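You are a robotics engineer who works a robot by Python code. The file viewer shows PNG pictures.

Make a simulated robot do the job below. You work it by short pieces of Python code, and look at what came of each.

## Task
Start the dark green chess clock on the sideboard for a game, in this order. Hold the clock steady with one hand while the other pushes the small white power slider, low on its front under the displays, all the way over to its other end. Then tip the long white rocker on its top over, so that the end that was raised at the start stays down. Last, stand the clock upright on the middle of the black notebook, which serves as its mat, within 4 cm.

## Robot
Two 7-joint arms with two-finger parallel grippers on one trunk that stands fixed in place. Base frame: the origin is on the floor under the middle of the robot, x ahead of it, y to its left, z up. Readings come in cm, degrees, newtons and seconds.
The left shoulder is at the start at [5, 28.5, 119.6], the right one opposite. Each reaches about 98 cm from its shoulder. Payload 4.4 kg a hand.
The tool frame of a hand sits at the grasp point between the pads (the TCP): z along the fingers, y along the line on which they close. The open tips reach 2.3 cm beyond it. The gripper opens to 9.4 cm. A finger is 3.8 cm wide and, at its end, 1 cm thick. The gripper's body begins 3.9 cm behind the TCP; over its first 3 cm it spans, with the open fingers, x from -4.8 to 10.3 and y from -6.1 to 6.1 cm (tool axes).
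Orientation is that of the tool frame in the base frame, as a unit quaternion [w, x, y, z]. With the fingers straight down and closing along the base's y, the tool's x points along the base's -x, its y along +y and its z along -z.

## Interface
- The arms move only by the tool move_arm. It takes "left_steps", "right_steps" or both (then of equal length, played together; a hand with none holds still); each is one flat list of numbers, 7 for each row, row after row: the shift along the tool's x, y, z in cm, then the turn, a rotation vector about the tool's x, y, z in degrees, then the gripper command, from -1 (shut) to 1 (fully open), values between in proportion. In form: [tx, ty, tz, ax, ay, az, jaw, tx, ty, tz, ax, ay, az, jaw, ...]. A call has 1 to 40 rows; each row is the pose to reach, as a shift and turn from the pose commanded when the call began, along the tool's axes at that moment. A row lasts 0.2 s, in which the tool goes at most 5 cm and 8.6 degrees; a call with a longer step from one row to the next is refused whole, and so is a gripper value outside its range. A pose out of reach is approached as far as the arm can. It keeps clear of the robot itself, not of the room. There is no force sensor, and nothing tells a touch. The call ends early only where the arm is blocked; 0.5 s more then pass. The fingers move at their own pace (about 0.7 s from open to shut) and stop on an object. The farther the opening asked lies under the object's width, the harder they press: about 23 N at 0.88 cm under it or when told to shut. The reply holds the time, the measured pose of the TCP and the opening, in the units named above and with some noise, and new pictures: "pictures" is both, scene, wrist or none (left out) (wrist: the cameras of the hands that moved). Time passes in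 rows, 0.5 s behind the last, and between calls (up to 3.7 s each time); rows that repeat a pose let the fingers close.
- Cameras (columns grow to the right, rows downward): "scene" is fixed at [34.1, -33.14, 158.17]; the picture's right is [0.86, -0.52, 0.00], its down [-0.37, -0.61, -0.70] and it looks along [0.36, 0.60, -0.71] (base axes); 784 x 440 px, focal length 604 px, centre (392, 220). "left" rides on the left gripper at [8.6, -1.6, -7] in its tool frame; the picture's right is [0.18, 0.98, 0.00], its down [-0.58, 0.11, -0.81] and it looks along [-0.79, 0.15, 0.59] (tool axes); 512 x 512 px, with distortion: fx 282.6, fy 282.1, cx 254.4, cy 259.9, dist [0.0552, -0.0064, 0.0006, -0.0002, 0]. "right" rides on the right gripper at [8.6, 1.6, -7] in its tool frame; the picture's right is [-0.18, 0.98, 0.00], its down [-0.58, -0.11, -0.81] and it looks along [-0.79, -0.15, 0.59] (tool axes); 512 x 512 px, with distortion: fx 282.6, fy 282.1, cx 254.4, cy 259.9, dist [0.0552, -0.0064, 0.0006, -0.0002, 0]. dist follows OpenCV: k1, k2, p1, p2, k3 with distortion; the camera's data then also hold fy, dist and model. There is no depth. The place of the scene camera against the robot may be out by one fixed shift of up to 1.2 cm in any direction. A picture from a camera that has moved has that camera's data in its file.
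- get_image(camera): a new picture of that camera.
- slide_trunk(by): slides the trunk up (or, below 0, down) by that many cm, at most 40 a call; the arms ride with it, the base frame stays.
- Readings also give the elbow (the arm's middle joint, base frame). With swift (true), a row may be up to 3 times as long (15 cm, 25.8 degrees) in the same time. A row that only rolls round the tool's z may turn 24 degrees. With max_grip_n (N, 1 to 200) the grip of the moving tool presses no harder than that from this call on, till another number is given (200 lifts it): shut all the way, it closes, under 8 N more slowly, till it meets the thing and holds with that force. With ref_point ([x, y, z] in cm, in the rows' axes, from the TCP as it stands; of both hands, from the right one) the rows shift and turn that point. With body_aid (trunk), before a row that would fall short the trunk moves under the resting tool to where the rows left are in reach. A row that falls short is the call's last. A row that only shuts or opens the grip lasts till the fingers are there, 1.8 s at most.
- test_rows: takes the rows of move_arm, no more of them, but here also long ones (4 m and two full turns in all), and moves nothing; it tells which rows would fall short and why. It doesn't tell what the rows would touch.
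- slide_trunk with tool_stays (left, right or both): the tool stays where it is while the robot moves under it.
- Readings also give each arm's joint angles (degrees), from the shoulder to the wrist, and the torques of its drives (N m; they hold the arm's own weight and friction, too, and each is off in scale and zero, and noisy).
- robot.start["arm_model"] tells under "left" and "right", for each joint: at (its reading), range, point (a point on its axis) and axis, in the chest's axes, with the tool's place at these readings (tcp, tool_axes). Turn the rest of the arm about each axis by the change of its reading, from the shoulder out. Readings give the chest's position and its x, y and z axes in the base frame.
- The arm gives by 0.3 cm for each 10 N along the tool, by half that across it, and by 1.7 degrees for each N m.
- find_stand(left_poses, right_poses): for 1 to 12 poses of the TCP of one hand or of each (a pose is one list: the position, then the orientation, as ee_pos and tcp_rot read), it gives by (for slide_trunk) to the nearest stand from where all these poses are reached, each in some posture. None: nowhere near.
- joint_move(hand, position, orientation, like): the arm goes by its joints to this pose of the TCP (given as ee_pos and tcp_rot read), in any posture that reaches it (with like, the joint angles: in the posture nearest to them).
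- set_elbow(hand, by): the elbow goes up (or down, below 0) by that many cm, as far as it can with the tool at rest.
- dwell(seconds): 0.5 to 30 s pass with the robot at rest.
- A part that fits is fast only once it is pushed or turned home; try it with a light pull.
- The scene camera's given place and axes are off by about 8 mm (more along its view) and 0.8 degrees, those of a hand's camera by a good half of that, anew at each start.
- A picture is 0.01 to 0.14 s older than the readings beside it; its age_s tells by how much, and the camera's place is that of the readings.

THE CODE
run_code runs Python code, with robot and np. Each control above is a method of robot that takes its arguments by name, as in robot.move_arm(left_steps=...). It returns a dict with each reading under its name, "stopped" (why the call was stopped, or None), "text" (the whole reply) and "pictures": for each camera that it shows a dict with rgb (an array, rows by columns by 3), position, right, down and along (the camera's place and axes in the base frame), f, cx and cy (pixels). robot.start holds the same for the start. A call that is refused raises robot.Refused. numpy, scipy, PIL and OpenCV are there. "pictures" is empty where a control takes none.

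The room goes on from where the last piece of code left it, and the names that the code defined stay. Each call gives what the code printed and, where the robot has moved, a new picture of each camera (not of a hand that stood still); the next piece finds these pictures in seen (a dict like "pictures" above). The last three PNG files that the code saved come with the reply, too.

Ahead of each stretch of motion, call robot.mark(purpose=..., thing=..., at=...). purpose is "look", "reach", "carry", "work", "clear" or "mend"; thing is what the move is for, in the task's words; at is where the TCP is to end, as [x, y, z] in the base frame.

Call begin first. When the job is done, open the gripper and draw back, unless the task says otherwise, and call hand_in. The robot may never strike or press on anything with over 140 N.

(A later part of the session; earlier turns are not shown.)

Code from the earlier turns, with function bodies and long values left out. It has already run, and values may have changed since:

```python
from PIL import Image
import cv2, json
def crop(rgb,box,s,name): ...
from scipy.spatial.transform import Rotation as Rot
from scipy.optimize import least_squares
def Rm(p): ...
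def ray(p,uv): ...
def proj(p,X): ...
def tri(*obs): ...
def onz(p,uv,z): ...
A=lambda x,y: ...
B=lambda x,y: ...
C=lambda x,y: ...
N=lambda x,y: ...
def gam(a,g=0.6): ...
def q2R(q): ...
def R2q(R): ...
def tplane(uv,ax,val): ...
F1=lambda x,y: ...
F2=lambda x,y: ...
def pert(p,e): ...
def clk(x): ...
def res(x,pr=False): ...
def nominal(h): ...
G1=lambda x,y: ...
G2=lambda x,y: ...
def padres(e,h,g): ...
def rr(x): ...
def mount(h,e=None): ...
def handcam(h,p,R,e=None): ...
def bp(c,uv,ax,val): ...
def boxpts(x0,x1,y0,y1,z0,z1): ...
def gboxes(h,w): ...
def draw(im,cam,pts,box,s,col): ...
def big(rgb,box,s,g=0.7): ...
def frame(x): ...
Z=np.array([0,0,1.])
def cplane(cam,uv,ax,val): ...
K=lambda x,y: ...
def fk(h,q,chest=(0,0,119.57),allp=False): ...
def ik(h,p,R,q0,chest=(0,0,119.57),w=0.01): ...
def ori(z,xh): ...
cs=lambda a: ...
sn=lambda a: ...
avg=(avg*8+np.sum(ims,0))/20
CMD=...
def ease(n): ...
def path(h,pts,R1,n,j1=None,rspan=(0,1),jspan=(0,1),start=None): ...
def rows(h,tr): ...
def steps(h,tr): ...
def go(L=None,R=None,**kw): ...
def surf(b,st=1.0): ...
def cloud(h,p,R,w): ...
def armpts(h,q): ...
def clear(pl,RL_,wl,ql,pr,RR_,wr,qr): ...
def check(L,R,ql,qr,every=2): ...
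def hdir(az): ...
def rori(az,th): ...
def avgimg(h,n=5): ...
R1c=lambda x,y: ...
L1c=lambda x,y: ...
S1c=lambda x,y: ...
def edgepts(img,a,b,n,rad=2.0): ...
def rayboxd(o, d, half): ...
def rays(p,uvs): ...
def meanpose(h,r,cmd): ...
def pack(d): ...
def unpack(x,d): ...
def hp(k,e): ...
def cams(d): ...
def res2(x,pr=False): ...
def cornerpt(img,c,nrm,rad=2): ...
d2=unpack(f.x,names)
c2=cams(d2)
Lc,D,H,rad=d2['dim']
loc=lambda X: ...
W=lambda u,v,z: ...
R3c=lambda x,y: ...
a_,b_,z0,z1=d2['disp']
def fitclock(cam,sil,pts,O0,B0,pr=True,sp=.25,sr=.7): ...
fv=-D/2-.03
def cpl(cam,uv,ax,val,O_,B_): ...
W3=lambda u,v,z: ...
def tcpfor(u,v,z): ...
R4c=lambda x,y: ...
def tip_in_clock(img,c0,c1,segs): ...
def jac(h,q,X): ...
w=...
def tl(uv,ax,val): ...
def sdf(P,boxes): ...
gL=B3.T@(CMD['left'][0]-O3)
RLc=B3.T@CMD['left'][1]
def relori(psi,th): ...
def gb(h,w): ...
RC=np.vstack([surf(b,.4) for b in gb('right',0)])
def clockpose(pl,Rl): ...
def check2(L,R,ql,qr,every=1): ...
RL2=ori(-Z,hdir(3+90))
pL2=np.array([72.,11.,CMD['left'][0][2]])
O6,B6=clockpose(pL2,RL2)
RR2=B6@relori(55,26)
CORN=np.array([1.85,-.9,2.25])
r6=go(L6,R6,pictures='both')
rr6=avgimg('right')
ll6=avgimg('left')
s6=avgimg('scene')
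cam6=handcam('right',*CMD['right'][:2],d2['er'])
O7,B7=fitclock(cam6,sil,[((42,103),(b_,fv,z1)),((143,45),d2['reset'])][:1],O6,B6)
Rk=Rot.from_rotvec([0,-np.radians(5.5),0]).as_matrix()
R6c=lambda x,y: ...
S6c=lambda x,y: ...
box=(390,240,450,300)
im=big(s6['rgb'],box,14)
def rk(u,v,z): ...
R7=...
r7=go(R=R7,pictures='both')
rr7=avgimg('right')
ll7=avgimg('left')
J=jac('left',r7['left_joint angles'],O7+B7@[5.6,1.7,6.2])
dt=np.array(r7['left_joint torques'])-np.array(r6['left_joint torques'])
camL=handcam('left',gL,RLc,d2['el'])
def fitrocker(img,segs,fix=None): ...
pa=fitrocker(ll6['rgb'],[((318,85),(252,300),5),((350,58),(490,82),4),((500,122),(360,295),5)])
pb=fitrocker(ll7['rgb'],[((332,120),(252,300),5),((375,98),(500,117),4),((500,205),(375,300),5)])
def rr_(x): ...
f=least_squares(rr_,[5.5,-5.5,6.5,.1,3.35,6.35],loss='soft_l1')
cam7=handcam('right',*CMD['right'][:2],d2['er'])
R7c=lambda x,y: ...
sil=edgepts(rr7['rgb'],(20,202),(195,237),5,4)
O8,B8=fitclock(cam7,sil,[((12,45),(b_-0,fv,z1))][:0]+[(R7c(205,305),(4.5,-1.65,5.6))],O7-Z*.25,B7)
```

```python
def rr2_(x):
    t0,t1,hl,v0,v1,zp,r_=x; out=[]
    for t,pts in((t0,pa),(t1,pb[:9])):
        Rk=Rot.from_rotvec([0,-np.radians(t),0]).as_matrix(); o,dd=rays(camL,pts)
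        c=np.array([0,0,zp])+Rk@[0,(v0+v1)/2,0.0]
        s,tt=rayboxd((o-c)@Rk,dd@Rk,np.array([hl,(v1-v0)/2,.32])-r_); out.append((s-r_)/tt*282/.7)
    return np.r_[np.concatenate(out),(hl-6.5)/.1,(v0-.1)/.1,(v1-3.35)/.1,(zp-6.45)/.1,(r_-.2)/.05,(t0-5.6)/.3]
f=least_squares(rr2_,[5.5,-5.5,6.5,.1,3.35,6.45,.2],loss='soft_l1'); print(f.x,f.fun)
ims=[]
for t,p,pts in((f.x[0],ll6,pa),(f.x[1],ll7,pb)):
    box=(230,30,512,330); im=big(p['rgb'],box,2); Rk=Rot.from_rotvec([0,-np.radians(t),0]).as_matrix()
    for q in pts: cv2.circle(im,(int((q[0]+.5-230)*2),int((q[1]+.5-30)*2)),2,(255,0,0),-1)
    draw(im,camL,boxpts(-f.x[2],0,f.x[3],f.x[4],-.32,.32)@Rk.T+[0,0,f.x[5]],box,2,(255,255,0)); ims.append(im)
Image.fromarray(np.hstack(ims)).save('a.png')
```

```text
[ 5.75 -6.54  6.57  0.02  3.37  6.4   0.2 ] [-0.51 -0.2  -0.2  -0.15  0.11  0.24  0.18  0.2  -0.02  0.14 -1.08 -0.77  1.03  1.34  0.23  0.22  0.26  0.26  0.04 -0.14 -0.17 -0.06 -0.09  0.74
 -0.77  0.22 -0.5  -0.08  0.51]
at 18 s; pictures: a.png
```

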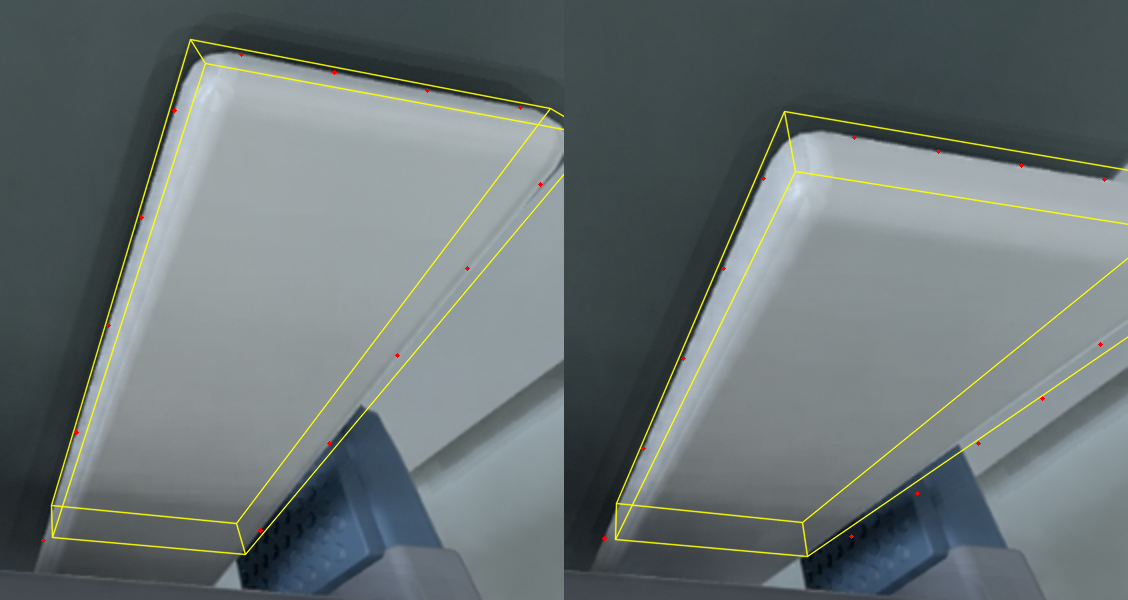

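```python
nb=d2['nb']; RL3=ori(-Z,hdir(nb[2]+90)); B9=RL3@RLc.T
pPl=np.array([nb[0],nb[1],0])+B9@[gL[0],gL[1],0]; pPl[2]=85.6
off=[[rk(5.75,1.55,6.5),RR2,-1],[rk(6.9,0.8,7.2),RR2,-1],[rk(8.8,-0.5,8.2),RR2,-1]]
R8=off+path('right',[np.array([64.,-12.,102.])],rori(48,38),13,j1=1,jspan=(.35,1),start=off[-1])
L8=[CMD['left']]*3+path('left',[np.array([67.3,27,89.6]),pPl+Z*1.8],RL3,13)
print(pPl,steps('left',L8),steps('right',R8))
check2(L8,R8,np.array(r7['left_joint angles']),np.array(r7['right_joint angles']),2)
t=robot.test_rows(left_steps=rows('left',L8),right_steps=rows('right',R8))['text']; print(t)
if 'every row' in t:
    robot.mark(purpose='carry',thing='dark green chess clock',at=[float(v) for v in pPl])
    r8=go(L8,R8,pictures='both')
    s8=avgimg('scene'); box=(260,130,440,290); im=big(s8['rgb'],box,6)
    O9,B9=clockpose(*CMD['left'][:2]); draw(im,c2['s'],boxpts(-Lc/2,Lc/2,-D/2,D/2,0,H)@B9.T+O9,box,6,(255,0,0)); Image.fromarray(im).save('a.png')
```

```text
[64.38 37.77 85.6 ] (np.float64(2.9504734515069257), np.float64(1.7655383807280294)) (np.float64(2.5099800796022307), np.float64(1.685211655945879))
0 [ 0.96 -0.84  4.17 10.18 10.71] tip [6.4  3.33 7.24] [ 74.  18. -83.  67.  75. -86. -38.] [ 75.  19. -94.  75. -97.  14. -95.] 0.0
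2 [ 2.59  2.36  6.13 13.3  12.42] tip [9.41 1.25 8.97] [ 74.  18. -83.  67.  75. -86. -38.] [  76.   25.  -93.   82. -102.   15.  -89.] 0.0
4 [ 5.99  5.25  8.98 16.28 13.11] tip [12.81  1.34  9.4 ] [ 74.  21. -83.  70.  76. -86. -40.] [  76.   27.  -92.   85. -107.   17.  -84.] 0.0
6 [12.28 11.23 14.1  21.93 14.39] tip [19.1   1.95 10.26] [ 74.  27. -83.  76.  76. -86. -43.] [  76.   30.  -90.   89. -113.   22.  -78.] 0.0
8 [20.1  18.91 20.87 29.15 15.98] tip [26.93  3.51 11.58] [ 73.  34. -82.  81.  77. -86. -48.] [  76.   34.  -89.   95. -117.   27.  -72.] 0.0
10 [28.04 27.02 27.97 36.77 17.37] tip [34.9   6.03 13.46] [ 72.  41. -83.  84.  77. -85. -55.] [  77.   38.  -88.  100. -119.   31.  -68.] 0.0
12 [34.84 34.3  34.48 43.59 18.56] tip [41.73  9.01 15.59] [ 71.  46. -83.  86.  77. -83. -61.] [  79.   41.  -88.  105. -119.   35.  -66.] 0.0
14 [39.38 39.38 39.07 46.   19.39] tip [46.29 11.48 17.19] [ 70.  50. -83.  87.  78. -81. -66.] [  80.   44.  -88.  107. -119.   38.  -64.] 0.0
15 [40.5  40.66 40.24 46.   19.6 ] tip [47.41 12.15 17.6 ] [ 70.  51. -83.  87.  78. -81. -67.] [  80.   44.  -88.  108. -119.   38.  -64.] 0.0
every row is in reach
clock: 21.4
left_ee_pos: [64.17, 37.93, 87.53]
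left_tcp_rot: [0.002, 0.787, 0.617, -0.001]
left_grip_width: 8.97
left_joint angles: [69.7, 50.9, -82.4, 87.4, 77.7, -81.1, -67.2]
left_joint torques: [32.18, 6.57, 12.66, 2.41, 0.21, -0.37, -0.15]
left_elbow: [31.32, 59.91, 110.3]
right_ee_pos: [64.05, -11.99, 101.96]
right_tcp_rot: [0.157, 0.322, 0.839, 0.409]
right_grip_width: 9.38
right_joint angles: [79.8, 44.3, -87.9, 107.8, -118.4, 38.1, -64.3]
right_joint torques: [24.15, 2.96, 9.43, -1.87, -0.26, -0.73, 0.09]
right_elbow: [35.85, -56.25, 114.01]
left joints allow a turn about the tool's z of: [100.0, -240.0]
right joints allow a turn about the tool's z of: [290.0, -180.0]
trunk travel left (down, up): [-27.5, 28.8]
chest position: [0.14, -0.02, 119.68]
chest axes: [[1.0, 0.0, -0.0003], [0.0, 1.0, 0.0], [0.0003, 0.0, 1.0]]
left err [-0.21  0.16  0.13] [-0.25 -0.05 -0.09]
right err [ 0.05  0.01 -0.04] [-0.02  0.01  0.01]
at 21 s; pictures: scene, right, left, a.png
```

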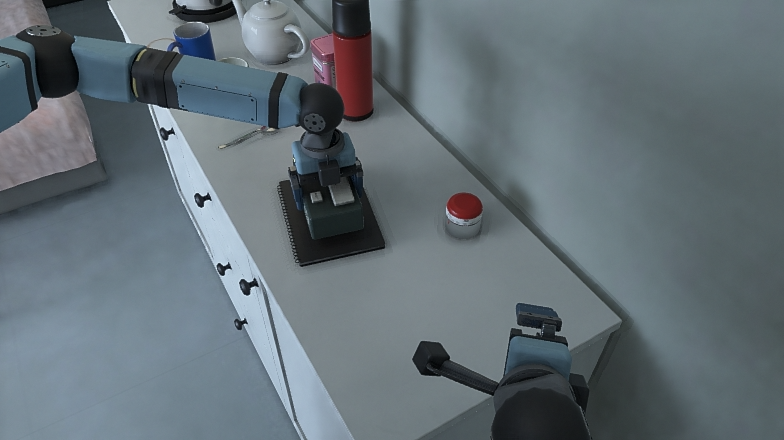

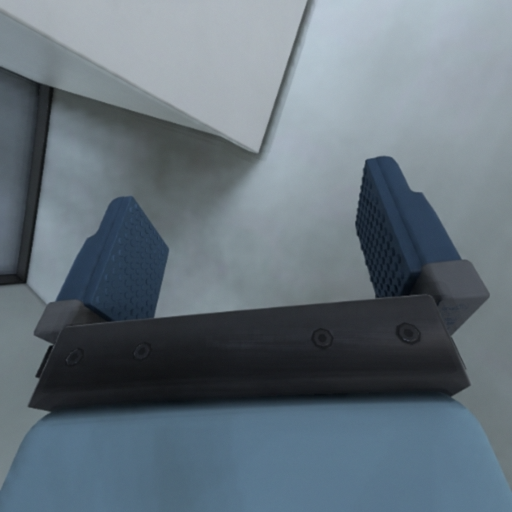

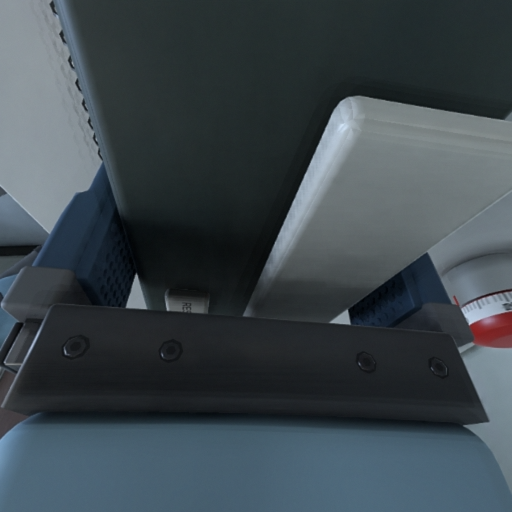

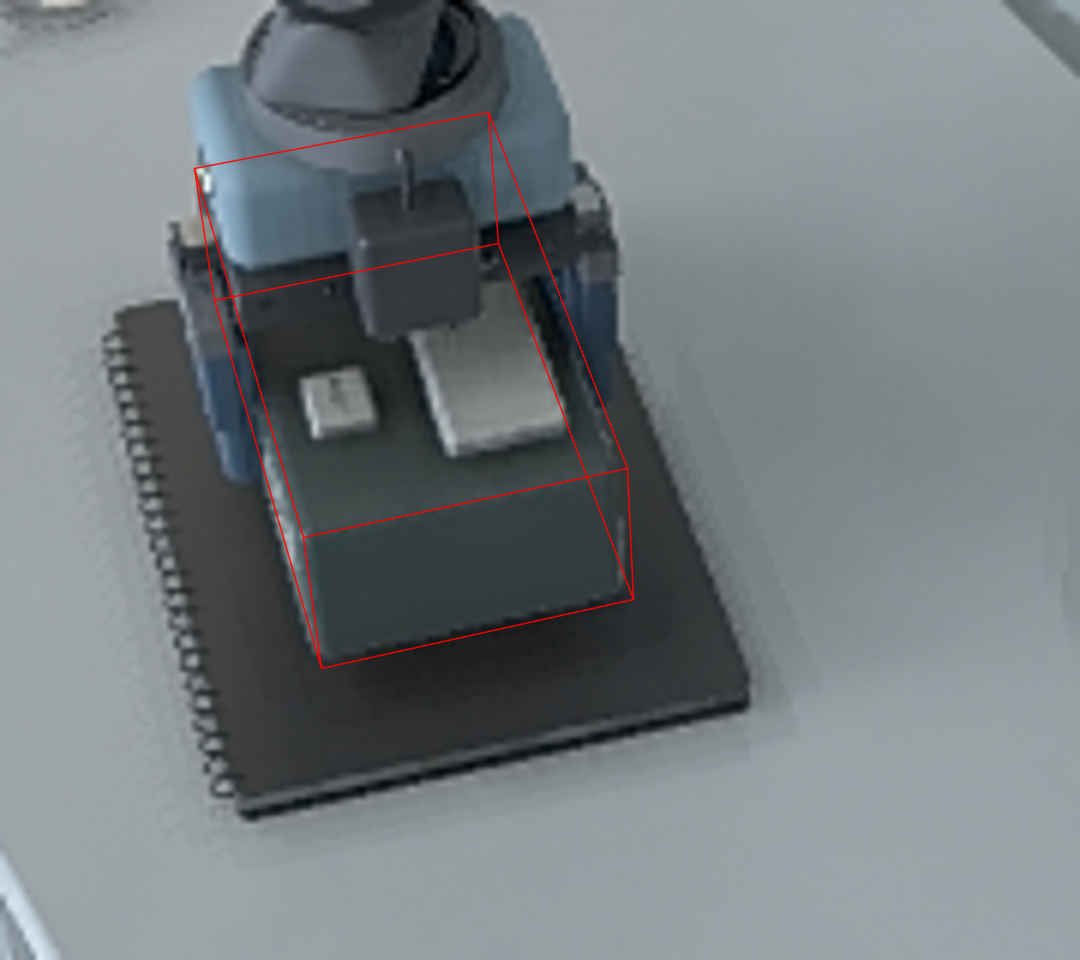

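```python
pPl[2]=85.62
L9=path('left',[pPl],RL3,5)
robot.mark(purpose='carry',thing='dark green chess clock',at=[float(v) for v in pPl])
r9=go(L9,pictures='both')
J=jac('left',r9['left_joint angles'],pPl); dt=np.array(r9['left_joint torques'])-np.array(r8['left_joint torques']); print(dt,J@Z,np.linalg.lstsq(J*w[:,None],dt*w,rcond=None)[0])
s9=avgimg('scene'); Image.fromarray(big(s9['rgb'],(260,130,440,290),6)).save('a.png')
```

```text
clock: 22.6
left_ee_pos: [64.42, 37.7, 86.01]
left_tcp_rot: [0.0, 0.786, 0.618, 0.0]
left_grip_width: 8.97
left_joint angles: [68.6, 50.2, -82.7, 86.2, 77.0, -80.0, -67.4]
left_joint torques: [27.0, 5.48, 11.29, 1.82, 0.51, -0.24, -0.18]
left_elbow: [31.37, 59.66, 109.24]
right_ee_pos: [64.0, -11.99, 102.0]
right_tcp_rot: [0.158, 0.322, 0.839, 0.41]
right_grip_width: 9.38
right_joint angles: [79.8, 44.3, -87.9, 107.7, -118.4, 38.1, -64.4]
right_joint torques: [23.68, 1.56, 11.18, -1.46, -0.5, -0.67, 0.33]
right_elbow: [35.85, -56.25, 114.01]
left joints allow a turn about the tool's z of: [100.0, -240.0]
trunk travel left (down, up): [-27.5, 28.8]
chest position: [-0.08, -0.09, 119.57]
chest axes: [[1.0, 0.0, 0.0004], [0.0, 1.0, 0.0002], [-0.0004, -0.0002, 1.0]]
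left err [ 0.04 -0.07  0.39] [0.   0.   0.07]
right err [0.   0.01 0.  ] [ 0.04 -0.12 -0.02]
[-5.18 -1.09 -1.37 -0.59  0.3   0.13 -0.03] [ 0.59  0.03  0.4   0.09  0.    0.   -0.  ] [ 0.11 -1.28 -7.35]
at 23 s; pictures: scene, left, a.png
```

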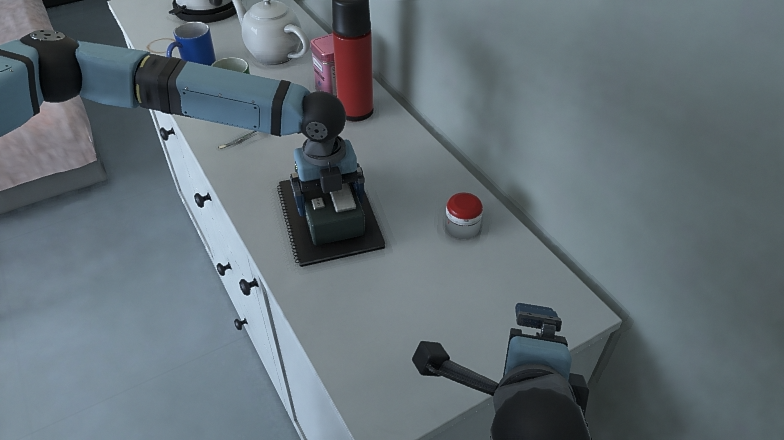

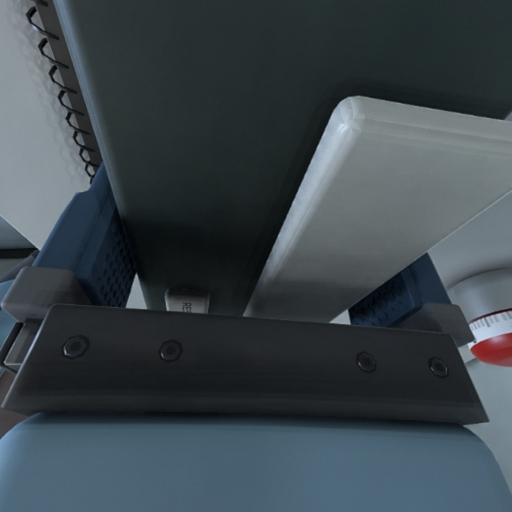

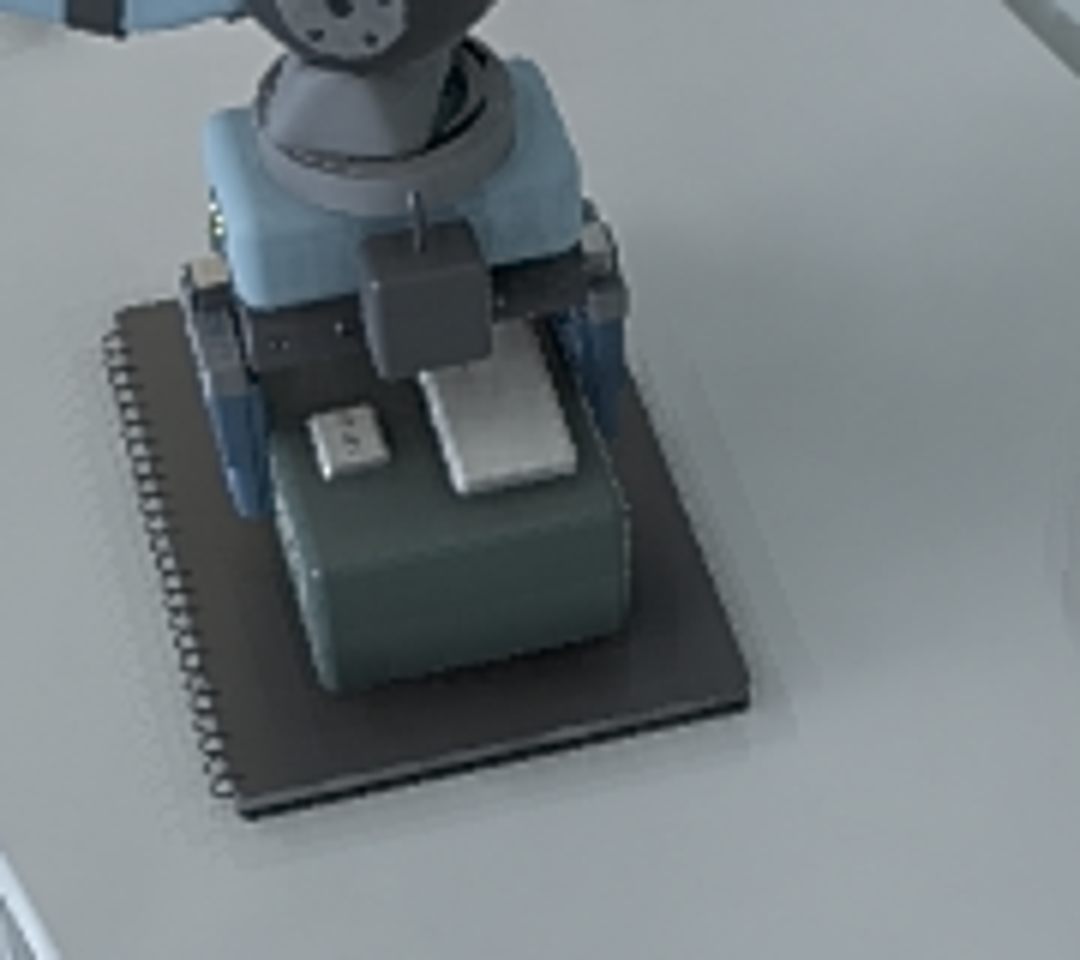

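```python
p=pPl+Z*.15
L10=[[p,RL3,1.],[p,RL3,1.],[p,RL3,1.]]+[[pPl+Z*h,RL3,1.] for h in(.6,1.6,3.2,5.3,7.7)]
L10+=[[pPl+np.array(q),RL3,1.] for q in[(-.6,0,10.1),(-1.8,0,12.3),(-3.3,0,14.1),(-4.6,0,15.3),(-5.2,0,15.8)]]
robot.mark(purpose='clear',thing='dark green chess clock',at=[float(v) for v in L10[-1][0]])
r10=go(L10,pictures='both')
s10=avgimg('scene'); l10=avgimg('left')
Image.fromarray(big(s10['rgb'],(260,130,440,290),6)).save('a.png')
Image.fromarray(big(l10['rgb'],(130,0,450,300),3)).save('b.png')
```

```text
clock: 25.7
left_ee_pos: [59.1, 37.91, 101.49]
left_tcp_rot: [0.001, 0.786, 0.618, 0.0]
left_grip_width: 9.39
left_joint angles: [78.7, 58.5, -78.0, 101.6, 84.6, -93.4, -61.4]
left_joint torques: [26.97, 3.99, 12.88, 0.77, 0.28, -0.5, -0.08]
left_elbow: [27.95, 63.5, 115.42]
right_ee_pos: [64.04, -11.97, 101.97]
right_tcp_rot: [0.158, 0.322, 0.839, 0.41]
right_grip_width: 9.38
right_joint angles: [80.9, 44.3, -89.4, 107.7, -118.4, 37.3, -63.7]
right_joint torques: [24.4, 2.44, 11.82, 0.11, -0.58, -0.67, 0.0]
right_elbow: [35.95, -56.53, 114.69]
left joints allow a turn about the tool's z of: [110.0, -230.0]
trunk travel left (down, up): [-27.5, 28.8]
chest position: [-0.04, -0.07, 119.62]
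chest axes: [[1.0, 0.0, 0.0], [0.0, 1.0, 0.0], [0.0, 0.0, 1.0]]
left err [-0.08  0.14  0.07] [-0.09 -0.07  0.07]
right err [ 0.04  0.03 -0.03] [ 0.04 -0.12 -0.02]
at 26 s; pictures: scene, left, a.png, b.png
```

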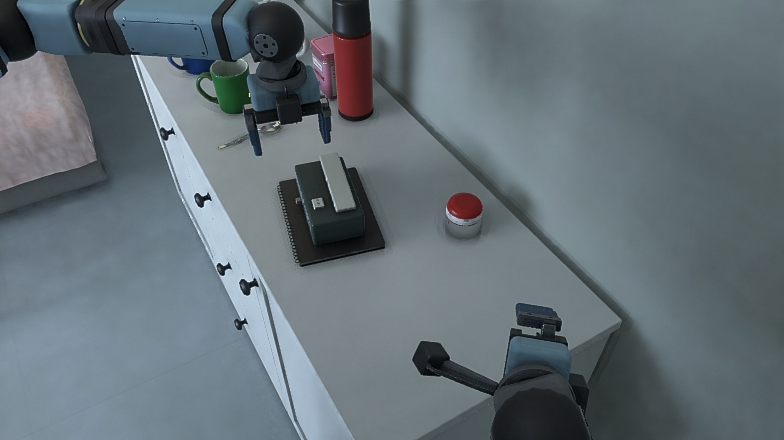

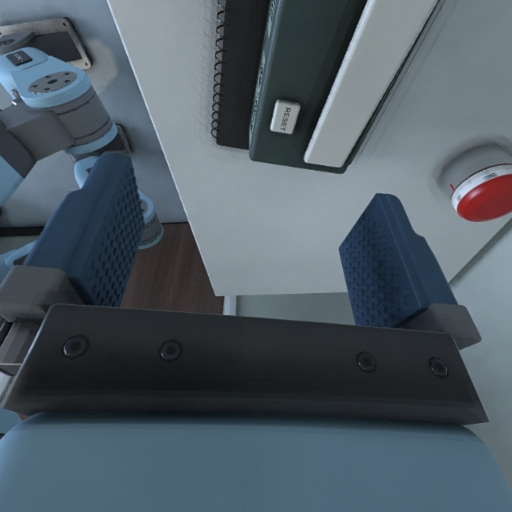

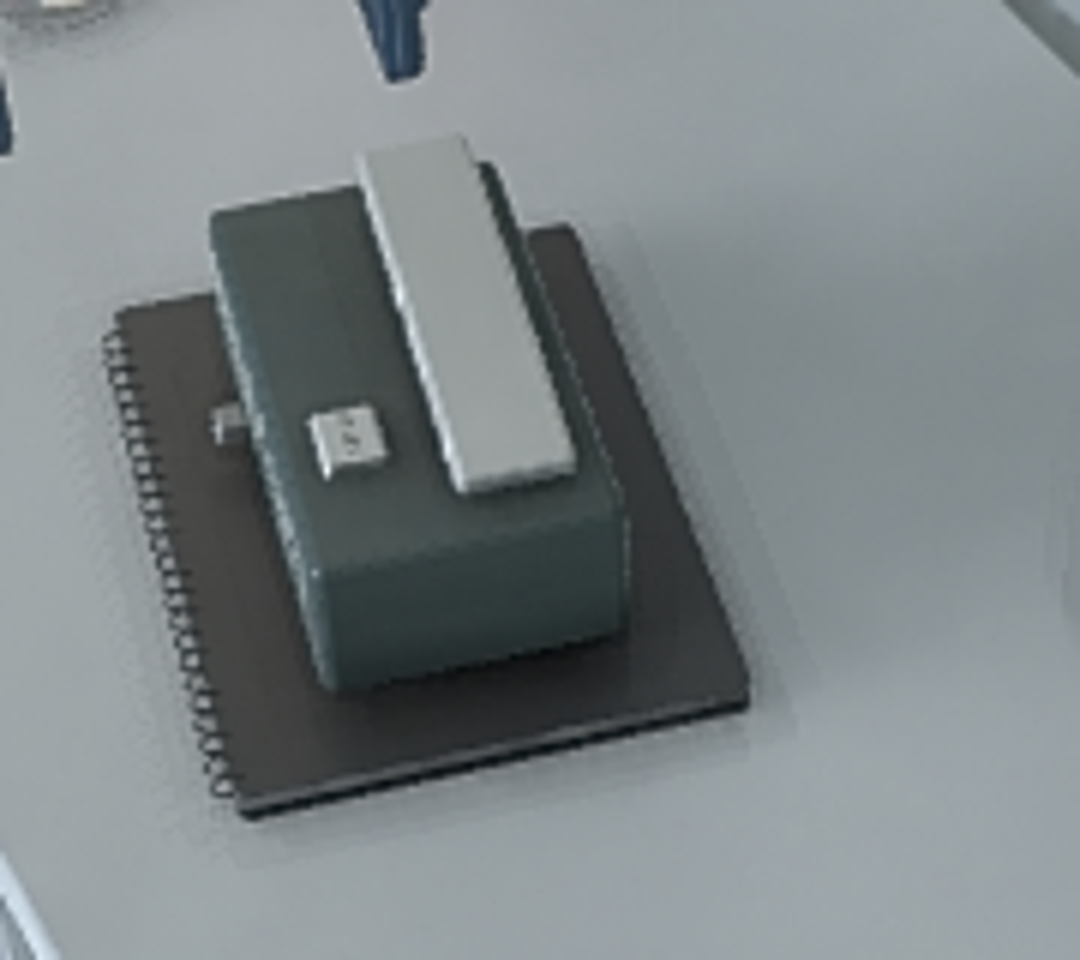

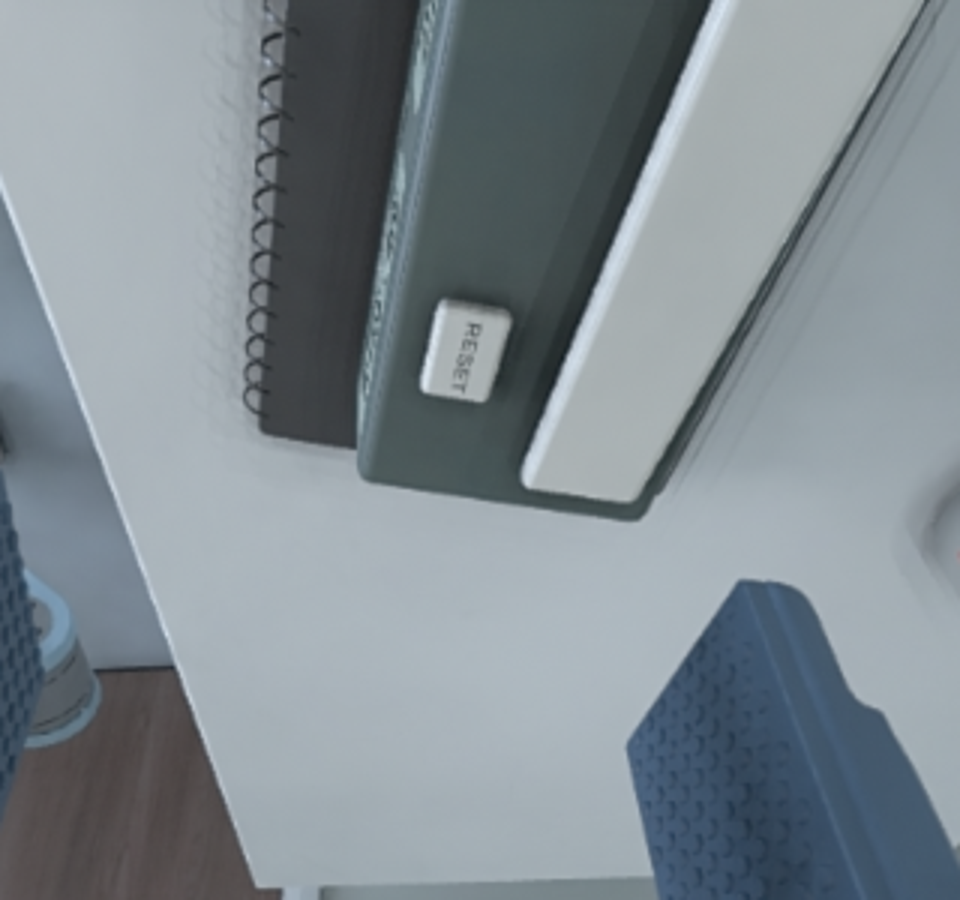

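```python
E=lambda x,y:(260+x/6-.5,130+y/6-.5)
O9,B9=clockpose(pPl+Z*.3,RL3); s=c2['s']; ztop=O9[2]-.1
nbc=np.mean([onz(s,E(*q),ztop) for q in[(116,312),(572,222),(752,686),(238,802)]],0)
cc=np.mean([onz(s,E(*q),O9[2]+H-.15) for q in[(210,213),(492,160),(626,497),(312,568)]],0)
print('notebook centre',nbc,'clock centre',cc,'offset',np.linalg.norm((cc-nbc)[:2]))
print('knob u',cpl(s,E(226,418),2,1.05,O9,B9))
print('rocker ends z',cpl(s,E(455,478),0,6.45,O9,B9),cpl(s,E(360,156),0,-6.45,O9,B9))
Image.fromarray(np.clip(128+2*(s10['rgb']-avg),0,255).astype(np.uint8)).save('a.png')
```

```text
notebook centre [64.37 37.99 81.41] clock centre [64.64 38.37 86.59] offset 0.46054924881832465
knob u [-3.15 -5.08  1.05]
rocker ends z [6.45 0.01 6.17] [-6.45  0.26  7.26]
at 26 s; pictures: a.png
```

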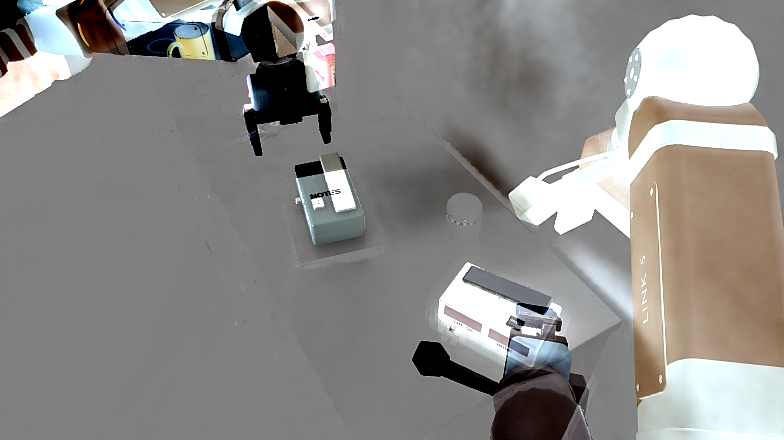

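Request:
hand_in()

```text
Handed in.
```

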